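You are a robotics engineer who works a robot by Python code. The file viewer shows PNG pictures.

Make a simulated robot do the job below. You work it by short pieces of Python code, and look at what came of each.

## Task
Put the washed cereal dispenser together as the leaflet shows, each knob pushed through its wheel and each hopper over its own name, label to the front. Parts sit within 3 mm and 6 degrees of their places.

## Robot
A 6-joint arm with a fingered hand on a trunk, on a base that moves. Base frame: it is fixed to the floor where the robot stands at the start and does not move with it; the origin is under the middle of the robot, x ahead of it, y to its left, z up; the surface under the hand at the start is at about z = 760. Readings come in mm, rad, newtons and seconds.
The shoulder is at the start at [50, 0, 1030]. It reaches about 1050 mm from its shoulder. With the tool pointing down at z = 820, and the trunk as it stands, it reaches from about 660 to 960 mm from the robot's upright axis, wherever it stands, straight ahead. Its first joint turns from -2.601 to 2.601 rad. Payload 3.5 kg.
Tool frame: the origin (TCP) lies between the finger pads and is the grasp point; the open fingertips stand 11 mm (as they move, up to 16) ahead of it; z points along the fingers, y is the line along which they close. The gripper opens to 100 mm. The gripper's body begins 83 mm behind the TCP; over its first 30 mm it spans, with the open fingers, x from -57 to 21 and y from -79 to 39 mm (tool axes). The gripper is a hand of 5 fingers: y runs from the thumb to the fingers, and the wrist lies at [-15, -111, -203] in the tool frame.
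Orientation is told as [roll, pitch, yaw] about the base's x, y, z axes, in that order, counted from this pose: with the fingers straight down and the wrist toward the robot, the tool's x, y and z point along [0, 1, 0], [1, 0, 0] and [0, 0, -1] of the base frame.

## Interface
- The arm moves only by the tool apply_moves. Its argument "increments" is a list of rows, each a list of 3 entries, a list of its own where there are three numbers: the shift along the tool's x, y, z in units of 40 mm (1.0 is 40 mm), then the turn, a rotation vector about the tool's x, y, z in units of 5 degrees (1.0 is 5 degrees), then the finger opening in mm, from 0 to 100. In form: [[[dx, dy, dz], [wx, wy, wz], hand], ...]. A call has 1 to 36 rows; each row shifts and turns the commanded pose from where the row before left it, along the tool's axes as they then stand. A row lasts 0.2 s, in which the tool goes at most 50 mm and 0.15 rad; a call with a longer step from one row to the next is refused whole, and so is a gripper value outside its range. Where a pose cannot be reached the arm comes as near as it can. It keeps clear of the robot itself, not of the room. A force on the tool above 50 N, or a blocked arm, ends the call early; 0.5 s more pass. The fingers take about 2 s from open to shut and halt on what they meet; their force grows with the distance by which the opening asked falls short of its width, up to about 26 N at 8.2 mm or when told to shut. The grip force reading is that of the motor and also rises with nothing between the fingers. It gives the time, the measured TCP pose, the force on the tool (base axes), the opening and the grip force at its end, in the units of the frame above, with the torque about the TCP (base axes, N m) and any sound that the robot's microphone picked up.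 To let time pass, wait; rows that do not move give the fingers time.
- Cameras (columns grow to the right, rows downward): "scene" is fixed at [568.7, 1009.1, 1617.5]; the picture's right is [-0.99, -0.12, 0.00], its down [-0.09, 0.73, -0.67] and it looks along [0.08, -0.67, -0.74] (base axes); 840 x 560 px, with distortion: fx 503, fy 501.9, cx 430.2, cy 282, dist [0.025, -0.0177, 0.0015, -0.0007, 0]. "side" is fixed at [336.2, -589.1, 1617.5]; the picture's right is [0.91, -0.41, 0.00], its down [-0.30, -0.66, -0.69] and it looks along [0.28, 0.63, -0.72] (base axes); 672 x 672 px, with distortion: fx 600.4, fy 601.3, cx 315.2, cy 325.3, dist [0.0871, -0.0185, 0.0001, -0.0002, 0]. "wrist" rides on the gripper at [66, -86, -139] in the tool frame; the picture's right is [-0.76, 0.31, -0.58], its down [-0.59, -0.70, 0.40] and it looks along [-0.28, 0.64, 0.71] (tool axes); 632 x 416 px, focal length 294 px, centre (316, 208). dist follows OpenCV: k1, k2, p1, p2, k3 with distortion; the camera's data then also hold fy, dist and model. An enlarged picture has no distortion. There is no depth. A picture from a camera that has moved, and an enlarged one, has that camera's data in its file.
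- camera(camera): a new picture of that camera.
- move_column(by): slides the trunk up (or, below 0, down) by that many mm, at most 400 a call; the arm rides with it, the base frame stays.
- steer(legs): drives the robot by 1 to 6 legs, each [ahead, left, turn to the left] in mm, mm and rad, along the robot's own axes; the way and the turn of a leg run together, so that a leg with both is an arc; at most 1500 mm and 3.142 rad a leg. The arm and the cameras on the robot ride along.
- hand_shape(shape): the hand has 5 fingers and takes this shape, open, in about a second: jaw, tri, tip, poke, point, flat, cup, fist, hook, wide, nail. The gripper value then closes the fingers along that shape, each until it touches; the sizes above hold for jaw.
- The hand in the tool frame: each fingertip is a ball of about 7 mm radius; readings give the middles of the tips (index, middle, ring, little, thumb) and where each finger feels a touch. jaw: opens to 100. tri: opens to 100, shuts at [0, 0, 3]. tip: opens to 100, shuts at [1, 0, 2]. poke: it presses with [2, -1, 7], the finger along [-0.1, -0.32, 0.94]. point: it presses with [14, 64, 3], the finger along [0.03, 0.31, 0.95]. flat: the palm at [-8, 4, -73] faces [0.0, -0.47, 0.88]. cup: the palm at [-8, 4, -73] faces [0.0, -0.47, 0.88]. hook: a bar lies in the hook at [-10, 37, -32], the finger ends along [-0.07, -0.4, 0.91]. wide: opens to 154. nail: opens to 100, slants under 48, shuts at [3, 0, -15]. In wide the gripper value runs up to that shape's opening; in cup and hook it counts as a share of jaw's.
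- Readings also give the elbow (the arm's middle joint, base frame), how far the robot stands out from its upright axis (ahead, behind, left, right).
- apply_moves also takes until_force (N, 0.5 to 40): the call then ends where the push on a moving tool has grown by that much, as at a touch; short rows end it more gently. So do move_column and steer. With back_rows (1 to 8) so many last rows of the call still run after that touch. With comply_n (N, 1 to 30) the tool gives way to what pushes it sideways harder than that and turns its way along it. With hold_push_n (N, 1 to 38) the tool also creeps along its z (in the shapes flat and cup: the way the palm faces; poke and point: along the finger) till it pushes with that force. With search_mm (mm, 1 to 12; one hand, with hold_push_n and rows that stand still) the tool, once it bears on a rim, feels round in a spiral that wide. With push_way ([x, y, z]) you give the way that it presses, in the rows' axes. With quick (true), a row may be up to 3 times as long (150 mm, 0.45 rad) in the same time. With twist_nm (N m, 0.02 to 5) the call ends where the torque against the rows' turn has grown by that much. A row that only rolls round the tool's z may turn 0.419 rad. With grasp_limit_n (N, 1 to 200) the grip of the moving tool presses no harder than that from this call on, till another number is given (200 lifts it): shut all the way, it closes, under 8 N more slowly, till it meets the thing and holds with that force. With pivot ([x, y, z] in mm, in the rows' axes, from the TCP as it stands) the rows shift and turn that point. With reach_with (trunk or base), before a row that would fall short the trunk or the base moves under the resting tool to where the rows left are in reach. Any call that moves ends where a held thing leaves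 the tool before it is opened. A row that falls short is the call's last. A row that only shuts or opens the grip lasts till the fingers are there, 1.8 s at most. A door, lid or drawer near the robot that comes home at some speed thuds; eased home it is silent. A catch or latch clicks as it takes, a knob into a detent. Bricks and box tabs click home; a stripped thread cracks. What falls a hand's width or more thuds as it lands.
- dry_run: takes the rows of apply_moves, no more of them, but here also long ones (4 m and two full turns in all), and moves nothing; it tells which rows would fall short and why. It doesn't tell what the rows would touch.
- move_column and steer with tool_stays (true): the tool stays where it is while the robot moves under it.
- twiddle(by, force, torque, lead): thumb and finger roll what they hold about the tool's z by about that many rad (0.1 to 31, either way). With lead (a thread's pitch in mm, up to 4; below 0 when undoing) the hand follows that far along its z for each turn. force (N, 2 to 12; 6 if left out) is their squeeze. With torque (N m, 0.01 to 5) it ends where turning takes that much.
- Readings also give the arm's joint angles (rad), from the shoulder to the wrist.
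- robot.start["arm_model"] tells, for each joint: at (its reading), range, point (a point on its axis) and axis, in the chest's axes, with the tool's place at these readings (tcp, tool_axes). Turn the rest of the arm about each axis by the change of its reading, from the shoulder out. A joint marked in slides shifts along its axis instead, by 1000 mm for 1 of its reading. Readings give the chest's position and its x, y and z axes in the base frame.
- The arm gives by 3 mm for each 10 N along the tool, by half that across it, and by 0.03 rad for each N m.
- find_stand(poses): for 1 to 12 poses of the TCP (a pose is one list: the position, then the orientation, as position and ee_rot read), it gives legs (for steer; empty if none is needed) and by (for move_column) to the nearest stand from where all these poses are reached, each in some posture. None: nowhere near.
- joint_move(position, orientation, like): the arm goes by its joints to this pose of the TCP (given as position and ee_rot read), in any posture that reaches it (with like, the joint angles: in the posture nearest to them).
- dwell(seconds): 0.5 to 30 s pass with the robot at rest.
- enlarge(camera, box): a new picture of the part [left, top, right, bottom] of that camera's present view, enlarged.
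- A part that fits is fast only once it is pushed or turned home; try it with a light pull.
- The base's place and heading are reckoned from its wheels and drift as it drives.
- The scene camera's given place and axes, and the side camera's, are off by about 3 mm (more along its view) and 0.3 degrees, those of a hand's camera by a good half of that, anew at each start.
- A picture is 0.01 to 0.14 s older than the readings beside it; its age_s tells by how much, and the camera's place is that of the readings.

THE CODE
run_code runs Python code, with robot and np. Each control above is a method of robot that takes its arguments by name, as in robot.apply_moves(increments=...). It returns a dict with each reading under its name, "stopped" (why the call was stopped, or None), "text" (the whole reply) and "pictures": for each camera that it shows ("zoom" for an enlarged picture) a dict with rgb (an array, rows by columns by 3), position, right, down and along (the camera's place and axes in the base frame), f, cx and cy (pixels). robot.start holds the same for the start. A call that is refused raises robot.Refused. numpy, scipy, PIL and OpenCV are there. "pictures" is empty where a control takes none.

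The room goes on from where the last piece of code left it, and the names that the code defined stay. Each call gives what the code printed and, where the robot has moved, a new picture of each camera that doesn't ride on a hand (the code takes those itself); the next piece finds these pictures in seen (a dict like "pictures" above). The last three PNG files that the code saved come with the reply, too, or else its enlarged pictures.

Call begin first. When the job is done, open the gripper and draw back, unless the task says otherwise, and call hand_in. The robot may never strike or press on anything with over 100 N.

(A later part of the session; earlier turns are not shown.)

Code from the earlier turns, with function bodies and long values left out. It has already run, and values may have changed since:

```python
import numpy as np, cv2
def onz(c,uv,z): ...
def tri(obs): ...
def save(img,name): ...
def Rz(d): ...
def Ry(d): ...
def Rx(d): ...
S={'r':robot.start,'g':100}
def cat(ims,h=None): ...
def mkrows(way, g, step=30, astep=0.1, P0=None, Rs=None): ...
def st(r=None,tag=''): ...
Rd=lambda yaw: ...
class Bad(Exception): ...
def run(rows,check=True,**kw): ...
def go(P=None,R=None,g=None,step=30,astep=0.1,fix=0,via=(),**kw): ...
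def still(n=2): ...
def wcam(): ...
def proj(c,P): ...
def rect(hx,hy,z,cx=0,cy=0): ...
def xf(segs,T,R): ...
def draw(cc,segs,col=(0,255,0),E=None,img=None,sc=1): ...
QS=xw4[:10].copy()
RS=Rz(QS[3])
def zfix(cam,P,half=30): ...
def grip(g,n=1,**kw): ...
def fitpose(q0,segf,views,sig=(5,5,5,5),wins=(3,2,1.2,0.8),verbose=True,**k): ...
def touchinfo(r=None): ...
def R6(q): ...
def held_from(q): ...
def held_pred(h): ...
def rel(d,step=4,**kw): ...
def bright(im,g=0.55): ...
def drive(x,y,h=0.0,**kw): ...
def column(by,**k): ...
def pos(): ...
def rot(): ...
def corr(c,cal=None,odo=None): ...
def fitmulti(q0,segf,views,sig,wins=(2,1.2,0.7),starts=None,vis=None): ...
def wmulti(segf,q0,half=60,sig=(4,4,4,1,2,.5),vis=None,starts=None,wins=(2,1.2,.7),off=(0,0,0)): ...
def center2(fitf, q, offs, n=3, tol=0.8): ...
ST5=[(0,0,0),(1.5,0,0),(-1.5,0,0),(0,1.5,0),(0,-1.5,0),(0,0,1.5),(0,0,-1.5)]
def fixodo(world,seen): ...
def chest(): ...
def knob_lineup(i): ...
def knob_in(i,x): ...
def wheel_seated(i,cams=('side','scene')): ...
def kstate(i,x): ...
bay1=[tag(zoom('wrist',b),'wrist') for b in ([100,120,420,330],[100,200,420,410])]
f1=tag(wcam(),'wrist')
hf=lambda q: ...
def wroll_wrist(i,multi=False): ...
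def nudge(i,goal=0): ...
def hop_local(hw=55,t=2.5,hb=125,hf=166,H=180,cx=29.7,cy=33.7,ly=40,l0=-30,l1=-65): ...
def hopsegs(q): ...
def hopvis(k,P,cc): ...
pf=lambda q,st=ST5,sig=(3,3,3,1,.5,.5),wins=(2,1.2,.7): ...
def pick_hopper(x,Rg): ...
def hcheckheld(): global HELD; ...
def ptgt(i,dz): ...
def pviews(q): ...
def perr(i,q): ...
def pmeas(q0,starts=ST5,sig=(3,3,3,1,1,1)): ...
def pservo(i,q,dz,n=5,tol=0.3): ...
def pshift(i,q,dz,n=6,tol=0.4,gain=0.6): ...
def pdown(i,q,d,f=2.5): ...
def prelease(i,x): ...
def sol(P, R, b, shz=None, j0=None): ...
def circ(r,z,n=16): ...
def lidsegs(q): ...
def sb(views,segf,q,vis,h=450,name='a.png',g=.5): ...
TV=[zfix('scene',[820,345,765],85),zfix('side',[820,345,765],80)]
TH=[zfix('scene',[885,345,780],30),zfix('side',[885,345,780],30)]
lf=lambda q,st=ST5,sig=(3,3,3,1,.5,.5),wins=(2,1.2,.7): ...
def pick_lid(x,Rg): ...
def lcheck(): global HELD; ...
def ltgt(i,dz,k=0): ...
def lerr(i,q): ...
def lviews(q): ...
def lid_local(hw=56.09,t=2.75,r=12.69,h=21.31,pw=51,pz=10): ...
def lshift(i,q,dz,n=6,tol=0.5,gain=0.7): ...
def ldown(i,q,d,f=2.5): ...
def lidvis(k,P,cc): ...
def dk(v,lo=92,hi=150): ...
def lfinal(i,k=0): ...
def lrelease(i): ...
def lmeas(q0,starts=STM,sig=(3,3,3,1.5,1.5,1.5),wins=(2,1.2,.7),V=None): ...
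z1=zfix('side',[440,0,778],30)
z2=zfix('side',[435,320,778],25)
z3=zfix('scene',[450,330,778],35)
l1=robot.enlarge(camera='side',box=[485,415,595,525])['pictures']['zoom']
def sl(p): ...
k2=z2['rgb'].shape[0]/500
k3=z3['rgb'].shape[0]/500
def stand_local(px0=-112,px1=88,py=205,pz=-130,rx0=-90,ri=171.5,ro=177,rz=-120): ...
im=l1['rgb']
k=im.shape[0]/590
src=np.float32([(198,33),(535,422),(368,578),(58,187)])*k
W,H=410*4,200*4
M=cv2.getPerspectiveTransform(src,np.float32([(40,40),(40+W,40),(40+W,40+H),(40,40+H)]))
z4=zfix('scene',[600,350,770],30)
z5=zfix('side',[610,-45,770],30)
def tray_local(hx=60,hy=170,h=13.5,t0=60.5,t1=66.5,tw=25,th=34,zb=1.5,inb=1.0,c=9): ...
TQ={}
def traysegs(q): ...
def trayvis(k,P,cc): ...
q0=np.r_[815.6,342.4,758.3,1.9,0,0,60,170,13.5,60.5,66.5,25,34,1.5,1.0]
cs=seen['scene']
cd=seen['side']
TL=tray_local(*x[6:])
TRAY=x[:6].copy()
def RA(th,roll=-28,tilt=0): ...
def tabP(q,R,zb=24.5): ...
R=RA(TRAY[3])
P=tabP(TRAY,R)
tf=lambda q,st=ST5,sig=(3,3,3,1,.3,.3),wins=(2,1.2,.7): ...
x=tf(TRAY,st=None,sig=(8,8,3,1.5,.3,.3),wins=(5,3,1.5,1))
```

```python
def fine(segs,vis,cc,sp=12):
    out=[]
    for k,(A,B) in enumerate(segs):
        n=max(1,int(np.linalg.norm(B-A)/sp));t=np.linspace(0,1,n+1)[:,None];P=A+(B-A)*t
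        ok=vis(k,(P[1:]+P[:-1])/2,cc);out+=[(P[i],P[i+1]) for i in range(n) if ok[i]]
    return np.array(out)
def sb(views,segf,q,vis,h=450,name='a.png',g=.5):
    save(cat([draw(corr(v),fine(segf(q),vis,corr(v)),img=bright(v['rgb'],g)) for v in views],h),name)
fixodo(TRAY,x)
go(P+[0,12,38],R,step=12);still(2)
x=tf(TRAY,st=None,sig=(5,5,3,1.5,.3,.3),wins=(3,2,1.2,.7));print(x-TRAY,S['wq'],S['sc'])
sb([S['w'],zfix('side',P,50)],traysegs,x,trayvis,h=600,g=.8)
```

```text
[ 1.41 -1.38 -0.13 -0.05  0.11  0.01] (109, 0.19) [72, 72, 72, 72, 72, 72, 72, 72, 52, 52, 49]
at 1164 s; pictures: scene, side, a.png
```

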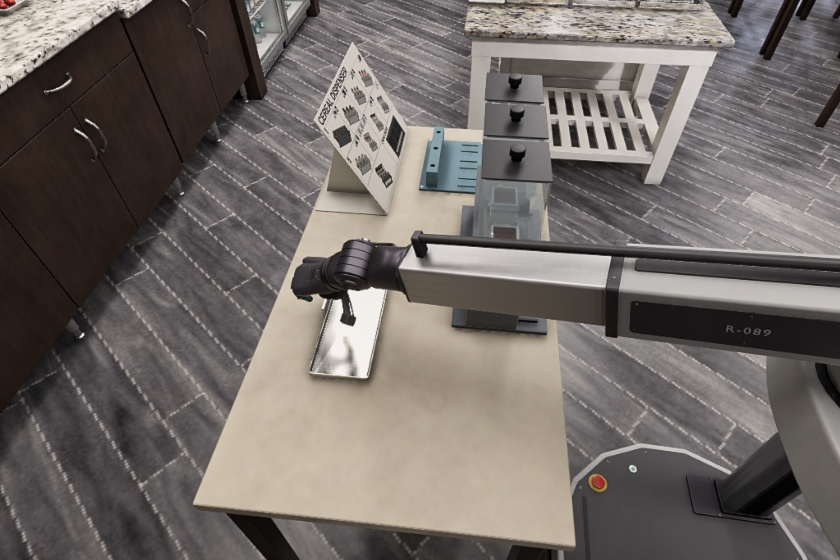

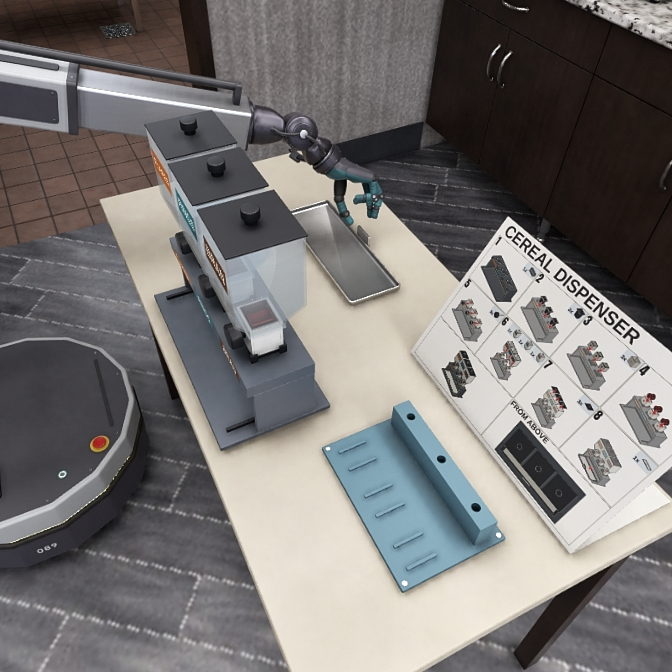

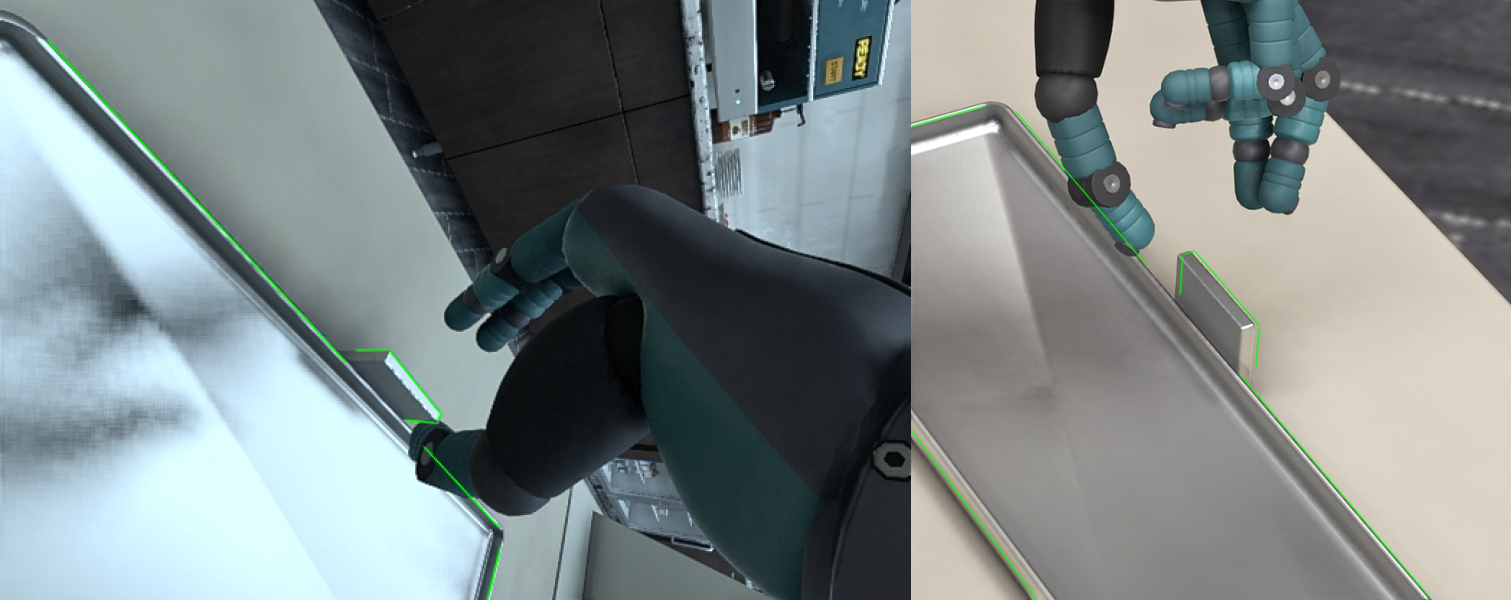

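```python
fixodo(TRAY,x)
o=tabP(TRAY,R)-TRAY[:3]
x=center2(tf,TRAY.copy(),[o+[0,0,14],o],tol=1.0,n=2)
grip(24,2);grip(14,2);print(touchinfo()[-1]);r=grip(0,1,grasp_limit_n=24);still(4);st();print(touchinfo()[-2:])
x=tf(x);HELD=held_from(x);print(x-TRAY,S['wq'],r['wrist_torque'])
sb([S['w'],zfix('side',P,40)],traysegs,x,trayvis,h=600,g=.8)
```

```text
c [-0.41  0.17  0.69] (95, 0.11)
fingertips: [[8.5, 13.9, 4.4], [-9.3, 14.1, 3.8], [-23.8, -16.2, -41.7], [-33.0, -15.8, -47.7], [0.2, -14.6, 3.6]]
 p [883.1, 346.8, 785.8] e [-28.   -0.1   1.5] F [-0.1, -0.3, -0.6] op 0.0 gf 23.7 stop None
['fingertips: [[7.5, 6.8, 2.6], [-6.0, 7.4, 3.8], [-22.6, -19.8, -52.4], [-31.4, -16.6, -61.8], [1.1, -7.9, 3.0]]', 'touch: [[8.0, 3.7, 1.8], [-6.6, 3.1, 3.2], -, -, [0.6, -3.4, 3.5]]']
[-1.46  0.73  0.54  0.29 -0.06  0.  ] (94, 0.07) [-0.05, -0.03, -0.03]
at 1172 s; pictures: scene, side, a.png
```

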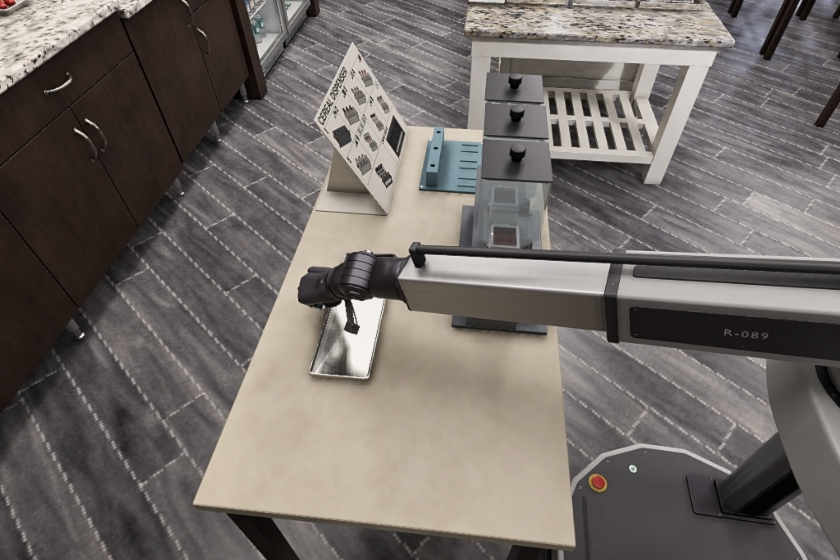

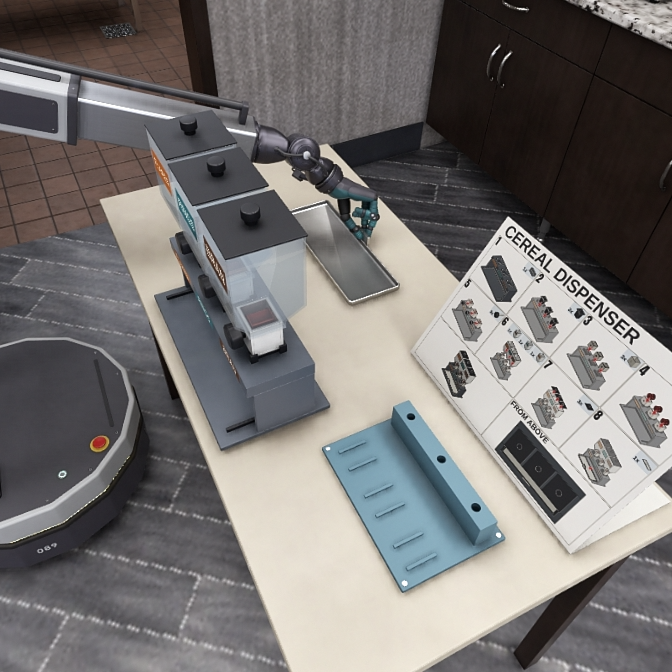

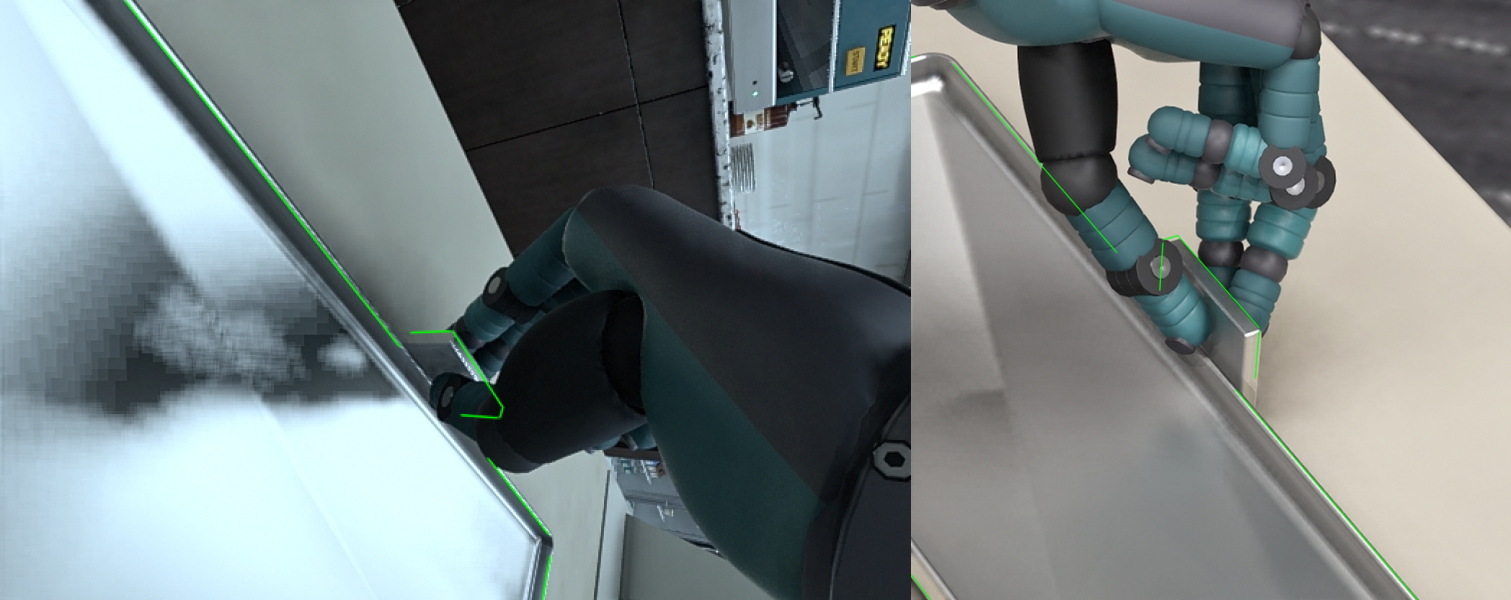

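```python
def tviews(q): return [zfix('side',q[:3]+[0,0,10],95),zfix('scene',q[:3]+[0,0,10],100)]
def tmeas(q0,starts=ST5,sig=(4,4,4,2,2,3),wins=(3,2,1.2,.7),V=None):
    V=V or tviews(q0);S['V']=V
    x,Es=fitmulti(q0,traysegs,V,sig,wins=wins,vis=trayvis,starts=starts);return x
rel([0,0,10],step=1.5);r=still(6);print(r.get('mean force'),r['wrist_torque'],touchinfo()[-1])
q0=held_pred(HELD);x=tmeas(q0);print(q0,x,S['sc'])
sb(S['V'],traysegs,x,trayvis,h=670,g=.9)
```

```text
[-0.06, -0.12, -1.93] [-0.01, -0.01, 0.04] touch: [[8.2, 3.3, 3.5], [-9.2, 1.8, 4.3], -, -, [-0.1, -3.5, 1.8]]
[815.71 343.01 769.07   1.84  -0.01  -0.05] [814.86 341.83 769.47   1.16  -0.13   1.74] [203, 193, 187, 168, 166, 153, 148]
at 1175 s; pictures: scene, side, a.png
```

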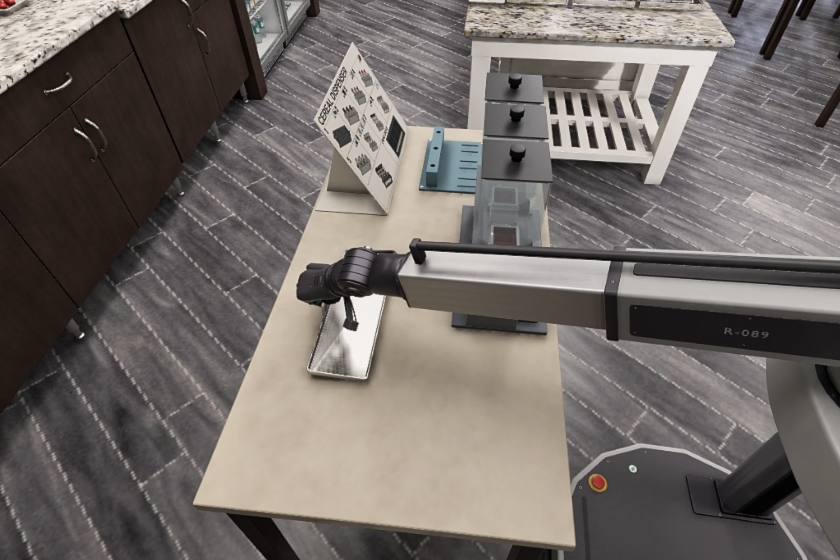

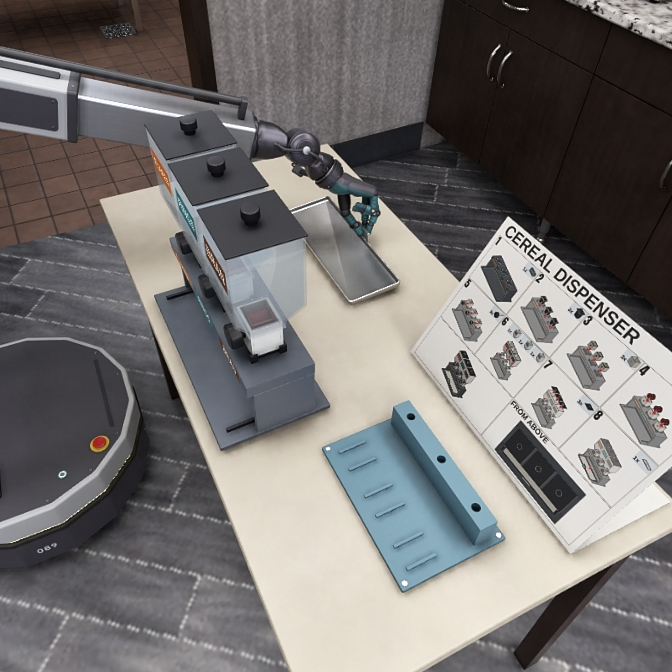

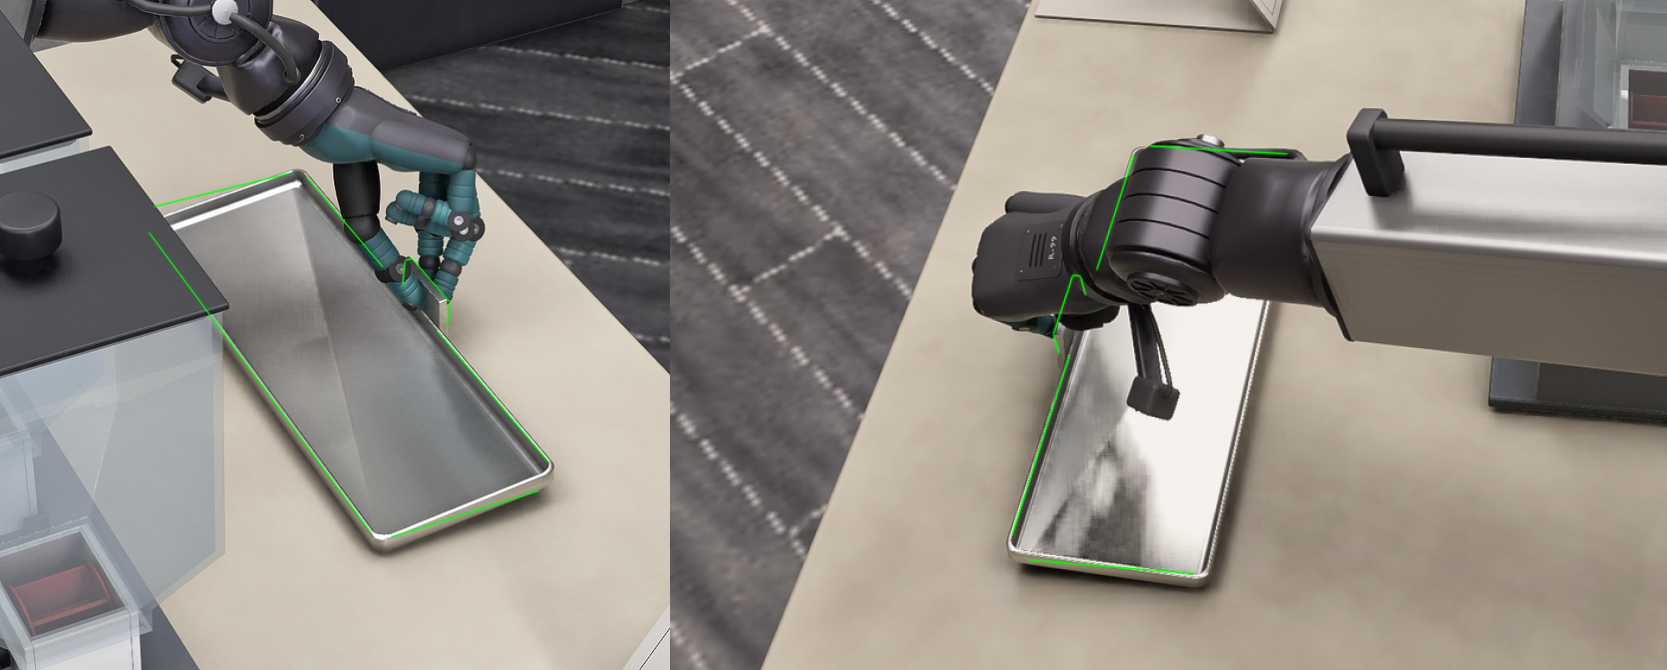

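```python
rel([0,0,-8],step=1.5);r=still(3);print(r.get('mean force'))
z0=pos()[2]
r=rel([-10,60,0],step=5);r=still(3);print(r.get('mean force'),r['wrist_torque'],touchinfo()[-1])
r=rel([-25,110,z0-pos()[2]],step=7);r=still(3);print(r.get('mean force'),r['wrist_torque'],touchinfo()[-1])
q0=held_pred(HELD);q0[2]=759.5;q0[4:]=0,-1;x=tmeas(q0,sig=(5,5,.5,3,.3,1));print(q0,x,S['sc'])
sb(S['V'],traysegs,x,trayvis,h=670,g=.9)
```

```text
[-0.12, -0.27, -1.28]
[-0.01, 0.0, -1.58] [0.01, 0.01, 0.06] touch: [[9.6, 3.4, 1.7], [-9.3, 2.6, 4.2], -, -, [0.2, -3.3, 2.3]]
[-0.09, -0.18, -1.07] [0.01, -0.01, 0.07] touch: [[6.0, 2.3, 2.1], [-8.7, 3.7, 3.4], -, -, [0.2, -2.8, 1.9]]
[781.34 513.52 759.5    1.56   0.    -1.  ] [782.58 511.86 758.71   2.93   0.11  -0.31] [200, 170, 164, 131, 129, 124, 118]
at 1185 s; pictures: scene, side, a.png
```

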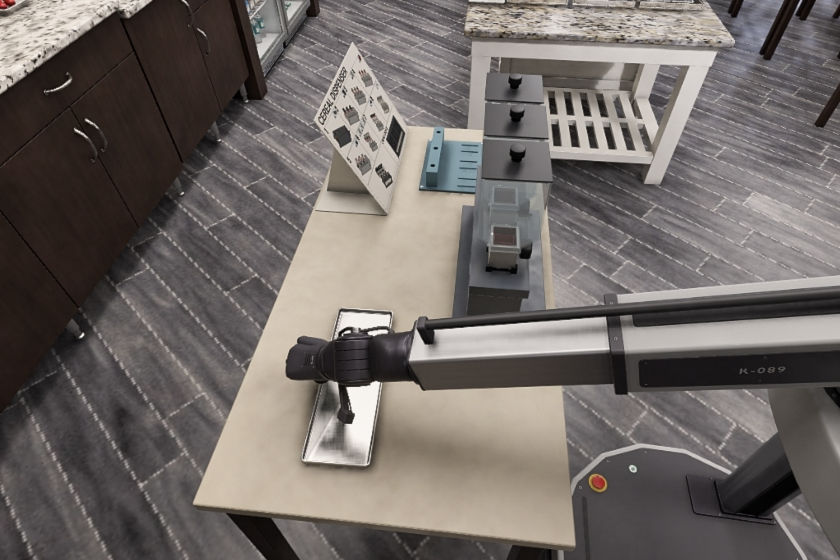

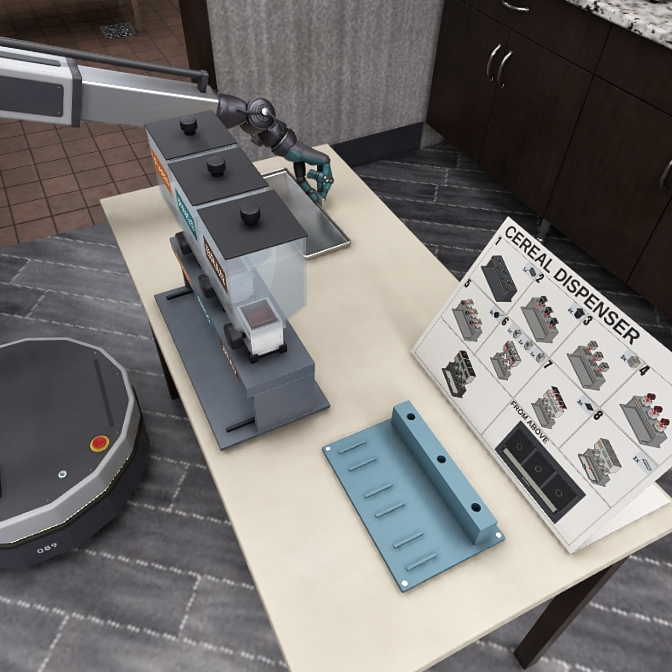

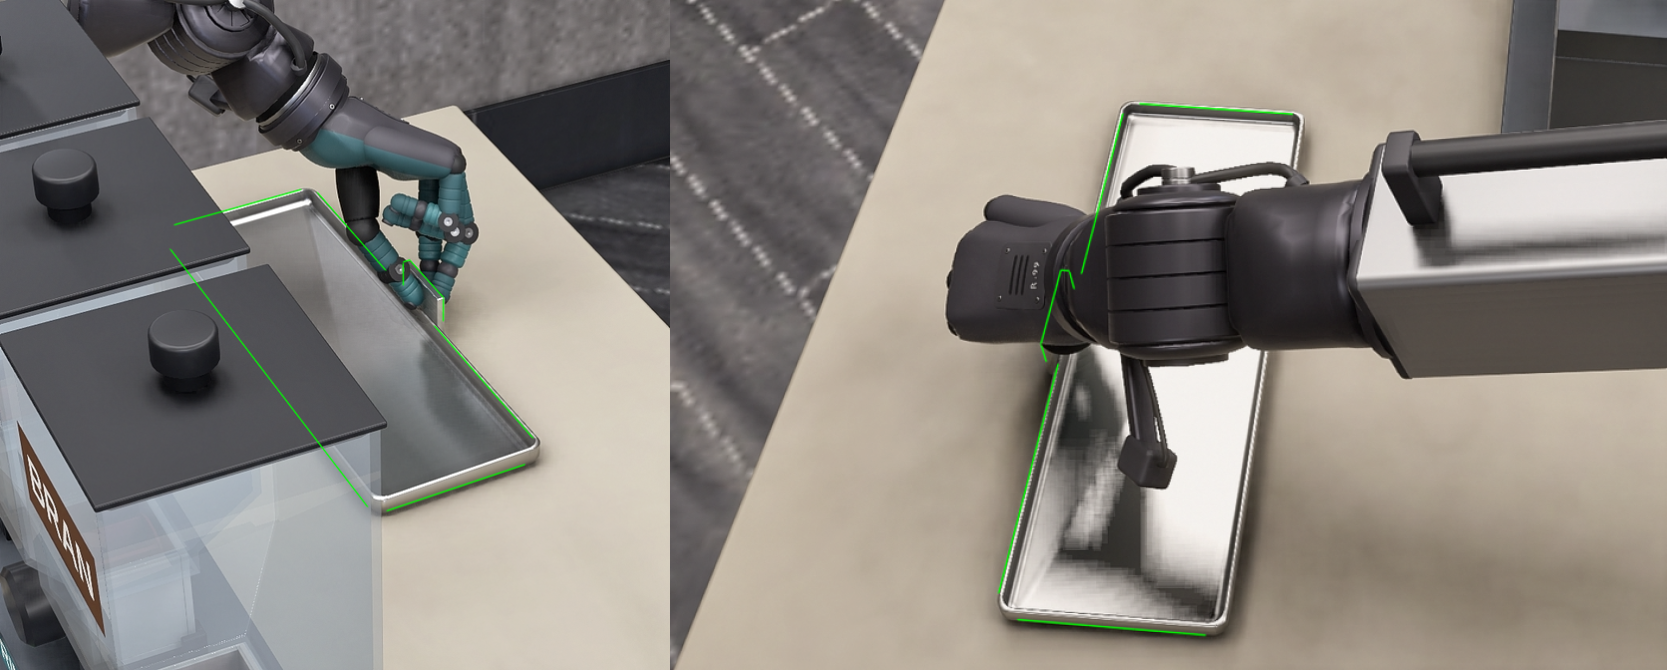

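```python
TRAY=x.copy()
def tway(q,qt,n):
    P0=pos();R0=rot();w=[]
    for t in np.linspace(0,1,n+1)[1:]:
        c=q[:2]+(np.array(qt[:2])-q[:2])*t;D=Rz((qt[2]-q[3])*t)
        p=np.r_[c,0]+D@(P0-np.r_[q[:2],0]);p[2]=P0[2]+(z0-P0[2])*min(1,3*t);w.append((p,D@R0))
    return w
for th in (70,80,90,100):
    rows=mkrows(tway(TRAY,(640,580,th),12),0,40,0.2);d=robot.dry_run(increments=rows);print(th,len(rows),d['text'][:300])
```

```text
70 12 every row is in reach
fingertips at the last pose, as now bent (base frame): [[662.0, 649.0, 783.0], [676.0, 645.0, 789.0], [652.0, 625.0, 847.0], [656.0, 625.0, 859.0], [662.0, 633.0, 785.0]]
80 12 every row is in reach
fingertips at the last pose, as now bent (base frame): [[650.0, 651.0, 783.0], [664.0, 650.0, 789.0], [644.0, 626.0, 847.0], [648.0, 627.0, 858.0], [653.0, 636.0, 785.0]]
90 12 every row is in reach
fingertips at the last pose, as now bent (base frame): [[638.0, 652.0, 783.0], [652.0, 652.0, 789.0], [636.0, 626.0, 847.0], [640.0, 627.0, 859.0], [643.0, 637.0, 785.0]]
100 12 every row is in reach
fingertips at the last pose, as now bent (base frame): [[625.0, 649.0, 783.0], [639.0, 652.0, 789.0], [628.0, 623.0, 847.0], [632.0, 626.0, 858.0], [633.0, 635.0, 785.0]]
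at 1185 s; pictures: scene, side
```

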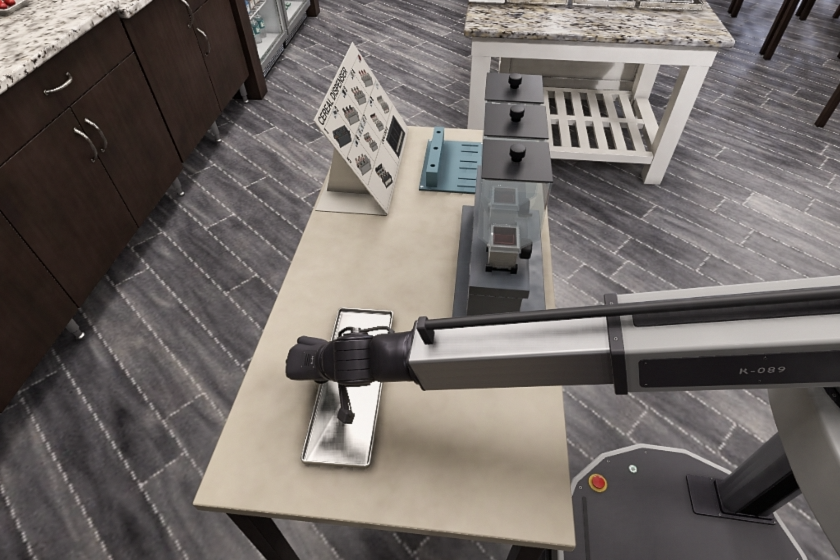

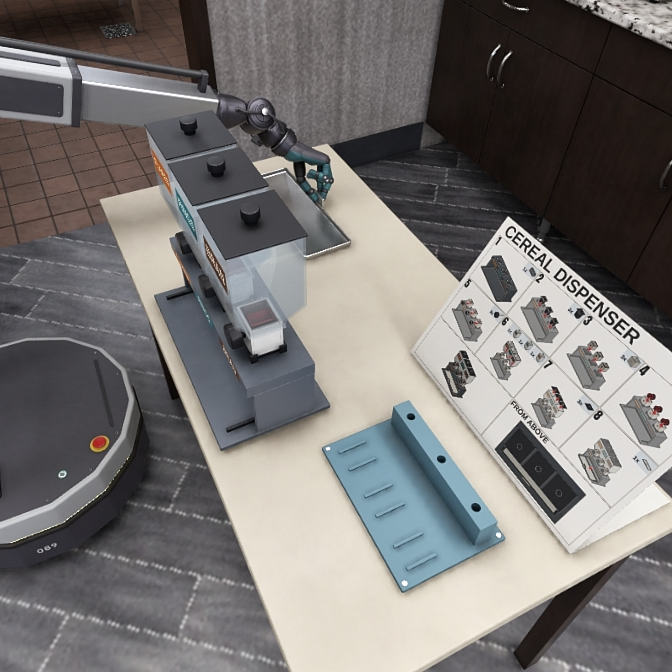

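```python
q=TRAY.copy()
for qt in [(735,545,33),(685,570,64),(640,580,95)]:
    r=run(mkrows(tway(q,qt,10),0,8,0.04));r=still(2);print(r.get('mean force'),r['wrist_torque'],touchinfo()[-1],pos())
    q[:2]=qt[:2];q[3]=qt[2]
x=tmeas(q,sig=(6,6,.5,4,.3,1),starts=None,wins=(5,3,1.5,.8));print(q,x,S['sc'])
sb(S['V'],traysegs,x,trayvis,h=670,g=.9)
```

```text
[-0.68, 0.62, -1.87] [0.01, 0.0, -0.05] touch: [[6.7, 4.5, 1.8], [-9.3, 2.4, 3.4], -, -, [-0.5, -2.3, 2.7]] [786.52 582.57 786.81]
[-0.21, 0.35, -1.64] [0.02, 0.0, -0.05] touch: [[7.5, 4.1, 1.5], [-9.2, 1.5, 2.8], -, -, [-1.0, -2.7, 1.3]] [708.89 628.32 787.31]
[-0.32, -0.08, -1.78] [0.04, 0.04, -0.05] touch: [[6.6, 3.6, 1.6], [-8.9, 1.6, 2.8], -, -, [-1.2, -3.2, 1.7]] [630.39 640.97 789.11]
[640.   580.   758.71  95.     0.11  -0.31] [636.88 577.03 758.21  93.11   0.28   0.04] [93, 88, 88, 86, 85, 85, 85, 83, 83, 80, 79]
at 1200 s; pictures: scene, side, a.png
```

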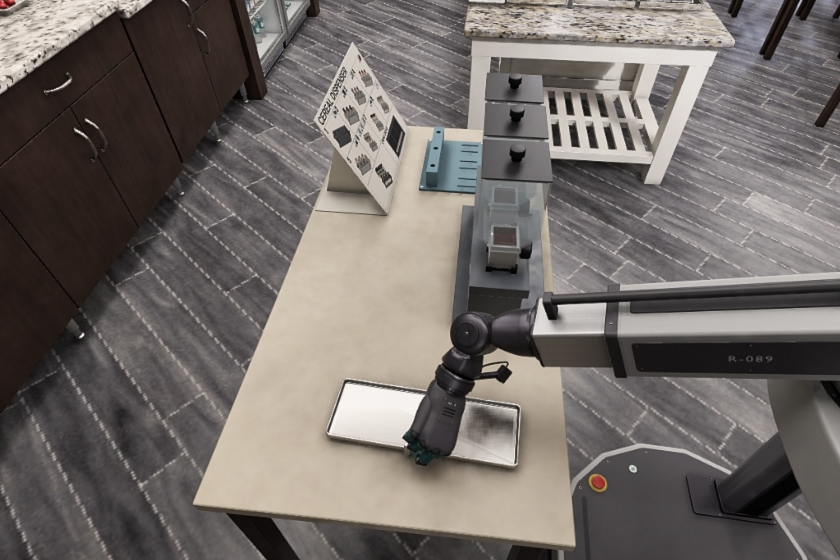

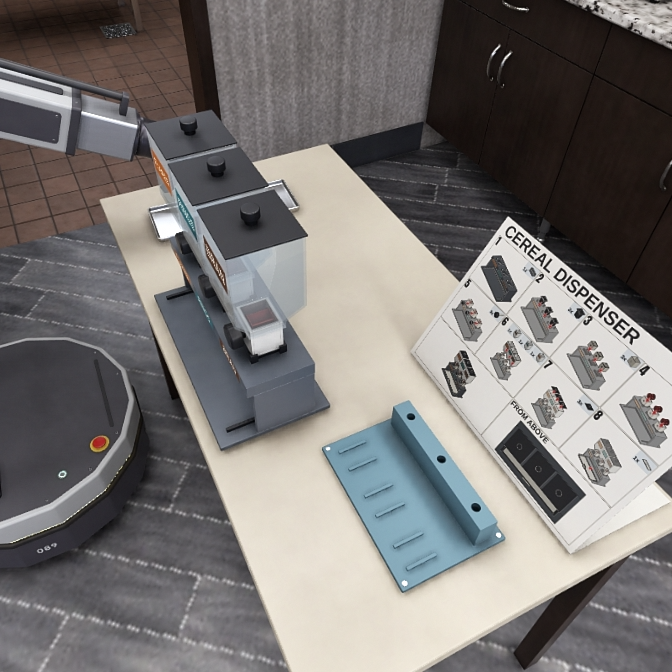

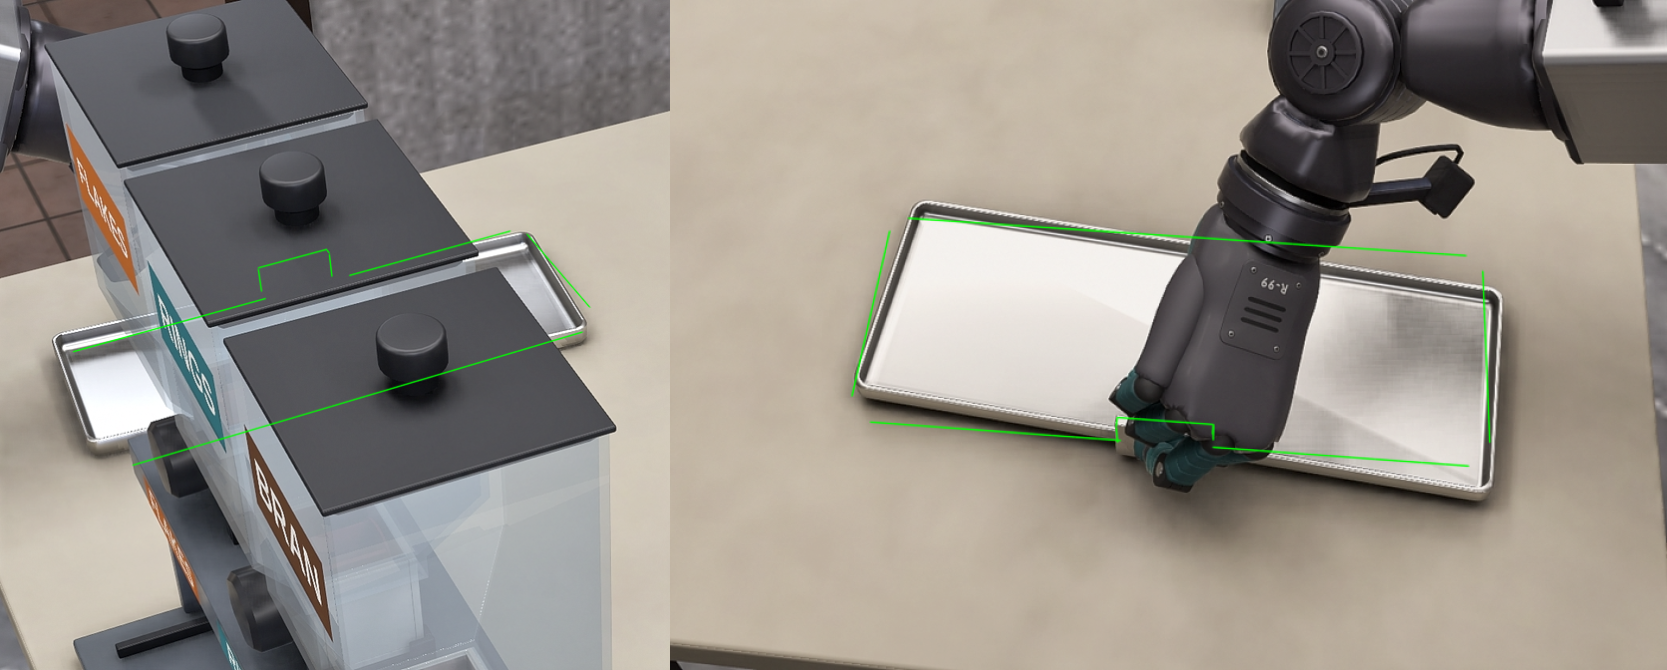

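```python
r=rel([0,0,-5],step=1,until_force=3);r=still(3);print(r.get('mean force'))
for g in (6,12,20,34): grip(g,1)
rel([0,0,30],step=5);rel([0,0,110],step=20)
def tfind(q):
    V=[zfix('scene',q[:3]+[0,0,10],125),zfix('side',q[:3]+[0,0,10],110)];best=None
    for dy in (-8,-4,0,4,8):
        q0=q.copy();q0[3]+=dy;q0[2]=758.3;q0[4:]=0
        x,_=fitmulti(q0,traysegs,V[:1],(8,8,.1,3,.01,.01),wins=(5,3,1.5,.8),vis=trayvis,starts=[(0,0,0),(6,0,0),(-6,0,0),(0,6,0),(0,-6,0)])
        if best is None or S['sc'][0]>best[0]: best=(S['sc'][0],x)
    print(best);sb(V,traysegs,best[1],trayvis,h=670,g=.9);return best[1]
q=x.copy();q[3]=87;TRAY=tfind(q)
```

```text
[1.53, 0.17, 1.61]
(141, array([630.59, 577.1 , 758.28,  88.07,   0.  ,  -0.  ]))
at 1209 s; pictures: scene, side, a.png
```

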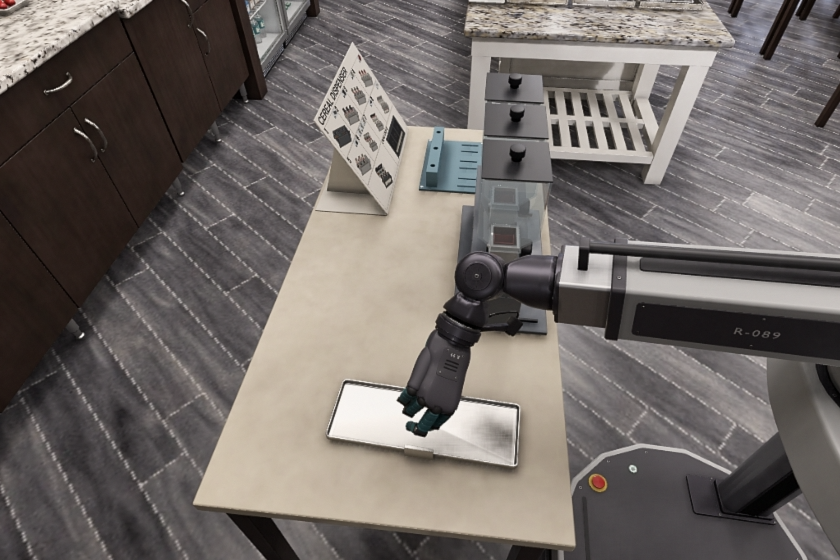

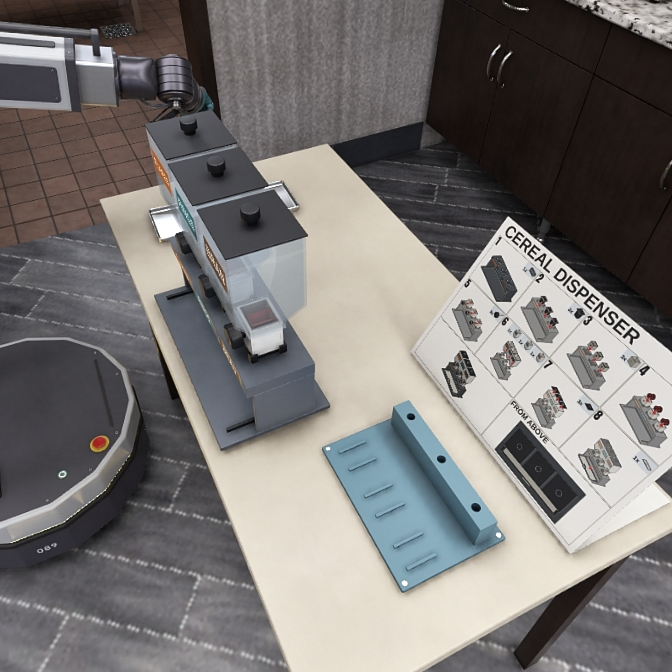

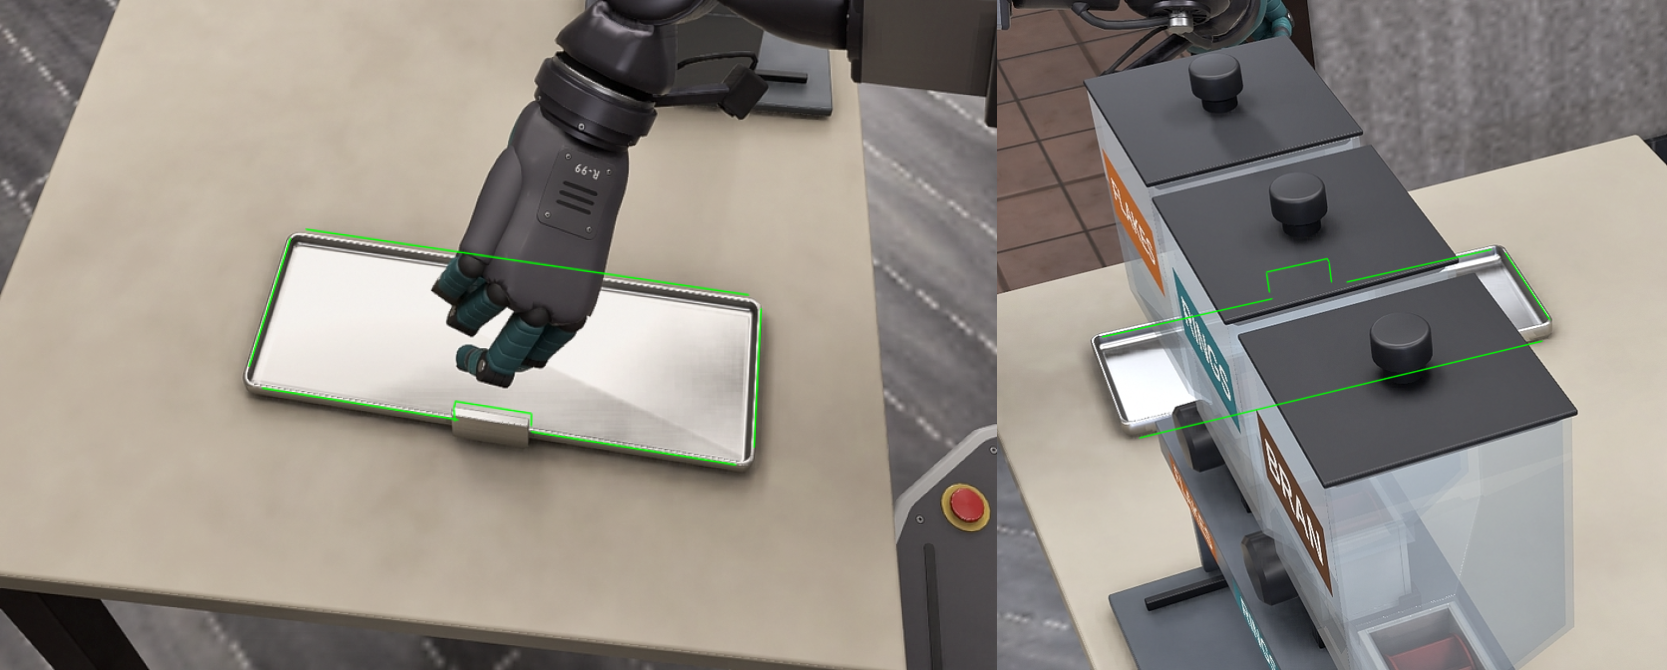

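```python
TRAY[1]+=4
go([640,640,980],RA(40,-10),step=20);go([650,620,980],Rd(-30));go([660,620,980],Rd(-95))
try:
    go([600,640,980],RA(-135,0,-20));c=wcam();st()
except Bad as e: print(e);c=wcam()
save(cv2.resize(c['rgb'],None,fx=2,fy=2,interpolation=cv2.INTER_CUBIC),'a.png');print(c['along'],c['right'],S['r']['joint angles'])
for xx,yy in [(-700,0),(-800,300),(-800,-300),(-800,600),(-1200,0)]: print((xx,yy),proj(c,[[xx,yy,0]])*2)
```

```text
would fall short: row 5, 6, 7, 8 (row 5: joint 5 at its end (1 is at the shoulder); short by 8.0 mm and 0.087 rad; no clear posture reaches the last pose from here; it does with the base 0.0 mm ahead and 300.0 to the left; it does with the tool turned by [0.367, -0.367, 0.0] rad about the base axes; with reach_with the robot looks for a place from which the rows are in reach)
fingertips at the last pose, as now bent (base frame): [[593.0, 617.0, 984.0], [581.0, 629.0, 984.0], [608.0, 678.0, 1013.0], [603.0, 686.0, 1020.0], [620.0, 656.0, 968.0]]
[-0.34 -0.62 -0.71] [-0.78 -0.24  0.58] [-0.209, 1.552, 0.0, 0.147, -0.623, -1.74, 1.819]
(-700, 0) [[846.36 645.53]]
(-800, 300) [[869.32 771.69]]
(-800, -300) [[867.16 567.17]]
(-800, 600) [[870.83 914.84]]
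(-1200, 0) [[947.29 706.44]]
at 1217 s; pictures: scene, side, a.png
```

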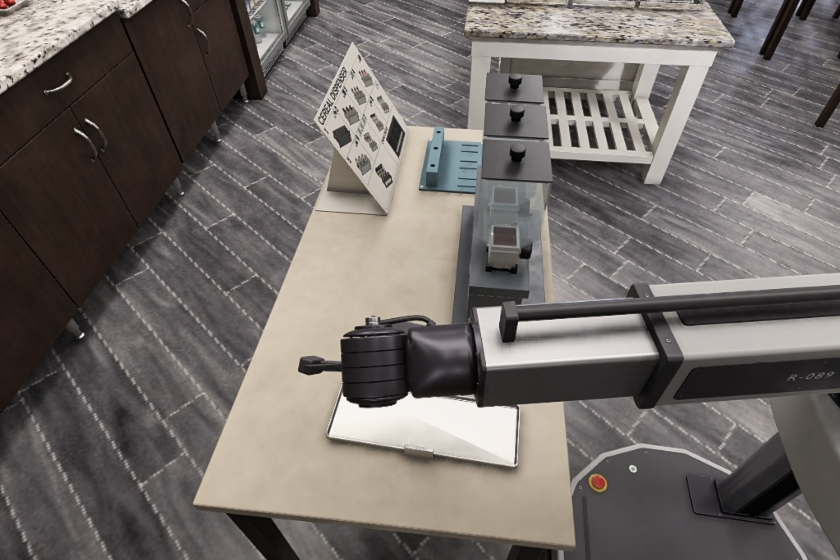

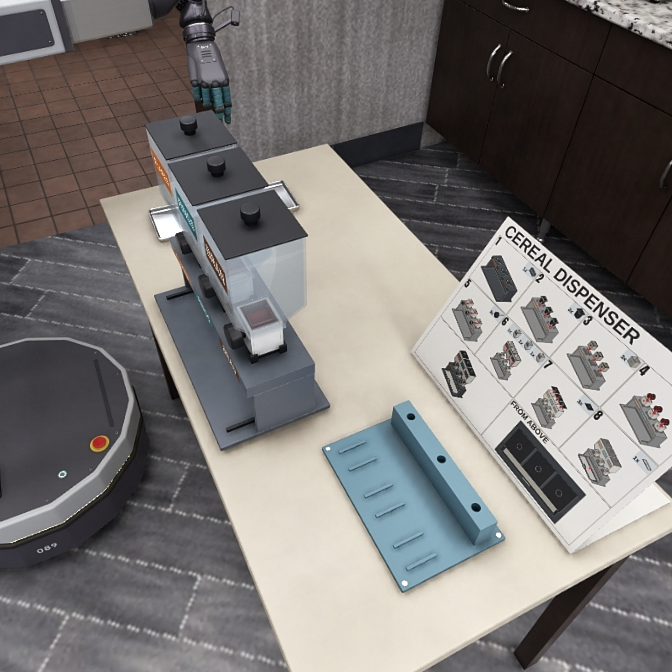

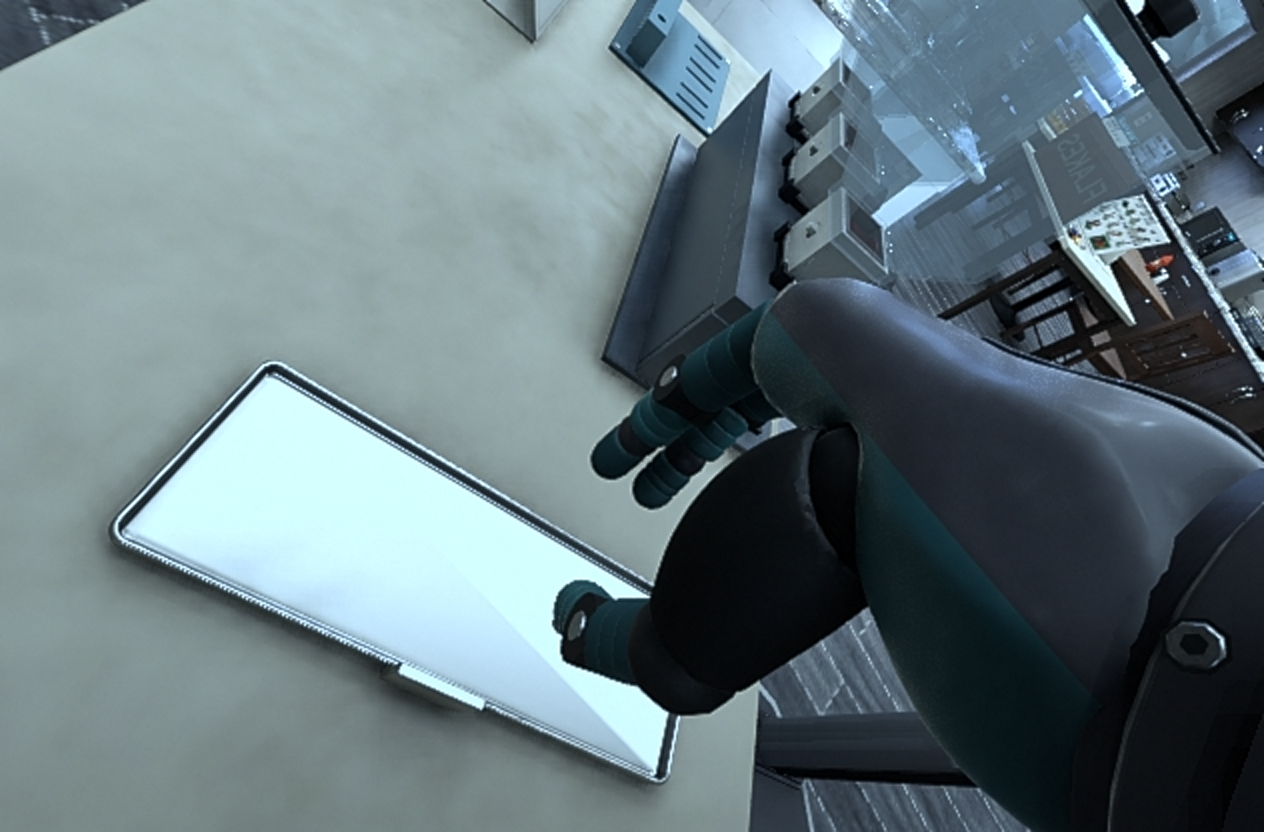

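```python
def RB(q,tilt=-35): return RA(q[3]-180,0,tilt)
def tabB(q,R,zb=20.5): return q[:3]+R6(q)@[63.1,0,zb]-R@[0,0,3.4]
R=RB(TRAY);P=tabB(TRAY,R)
for b in [(-190,720,0),(-150,720,0)]:
    print(b,sol(P,R,b,-220),sol(P+[0,0,80],R,b,-220),sol([540,570,790],RA(1.6,0,-35),b,-220))
go([660,620,900],Rd(-92),g=34)
drive(-170,720,0);st()
go([P[0],P[1]+10,880],RA(-92,0,-35),step=20,astep=.07);column(-220,tool_stays=True);st();print(S['r']['joint angles'],chest())
x=tf(TRAY,st=None,sig=(8,8,3,1.5,.3,.3),wins=(5,3,1.5,1));print(x-TRAY,S['wq'],S['sc'])
sb([S['w']],traysegs,x,trayvis,h=600,g=1)
```

```text
(-190, 720, 0) (array([-0.17,  1.45,  0.  ,  0.3 , -1.23, -1.73,  1.75]), True) (array([-0.17,  1.56,  0.  ,  0.3 , -1.25, -1.76,  1.65]), True) (array([ 0.35,  1.41,  0.  ,  0.03,  1.14, -0.4 , -1.23]), True)
(-150, 720, 0) (array([-0.18,  1.45,  0.  ,  0.26, -1.23, -1.73,  1.76]), True) (array([-0.18,  1.55,  0.  ,  0.26, -1.25, -1.77,  1.65]), True) (array([ 0.38,  1.39,  0.  , -0.01,  1.19, -0.42, -1.29]), False)
base [-170.9   717.8     0.01] None
 p [491.4, 744.4, 902.5] e [ -0.1   0.1 -91.7] F [0.8, -0.2, 0.1] op 32.1 gf 0.1 stop None
trunk [-471.0, 239.0] None
 p [637.7, 655.2, 879.8] e [ -0.1 -34.9 -92.1] F [0.3, -0.8, -0.4] op 32.1 gf 0.1 stop None
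[-0.182, 1.576, 0.0, 0.284, -1.248, -1.784, 1.635] [-170.7  722.4  978.8]
[-0.32 -4.57 -1.66  0.38  0.04 -0.34] (224, 0.05) [188, 187, 187, 187, 155, 139, 138, 138, 138, 135, 82]
at 1226 s; pictures: scene, side, a.png
```

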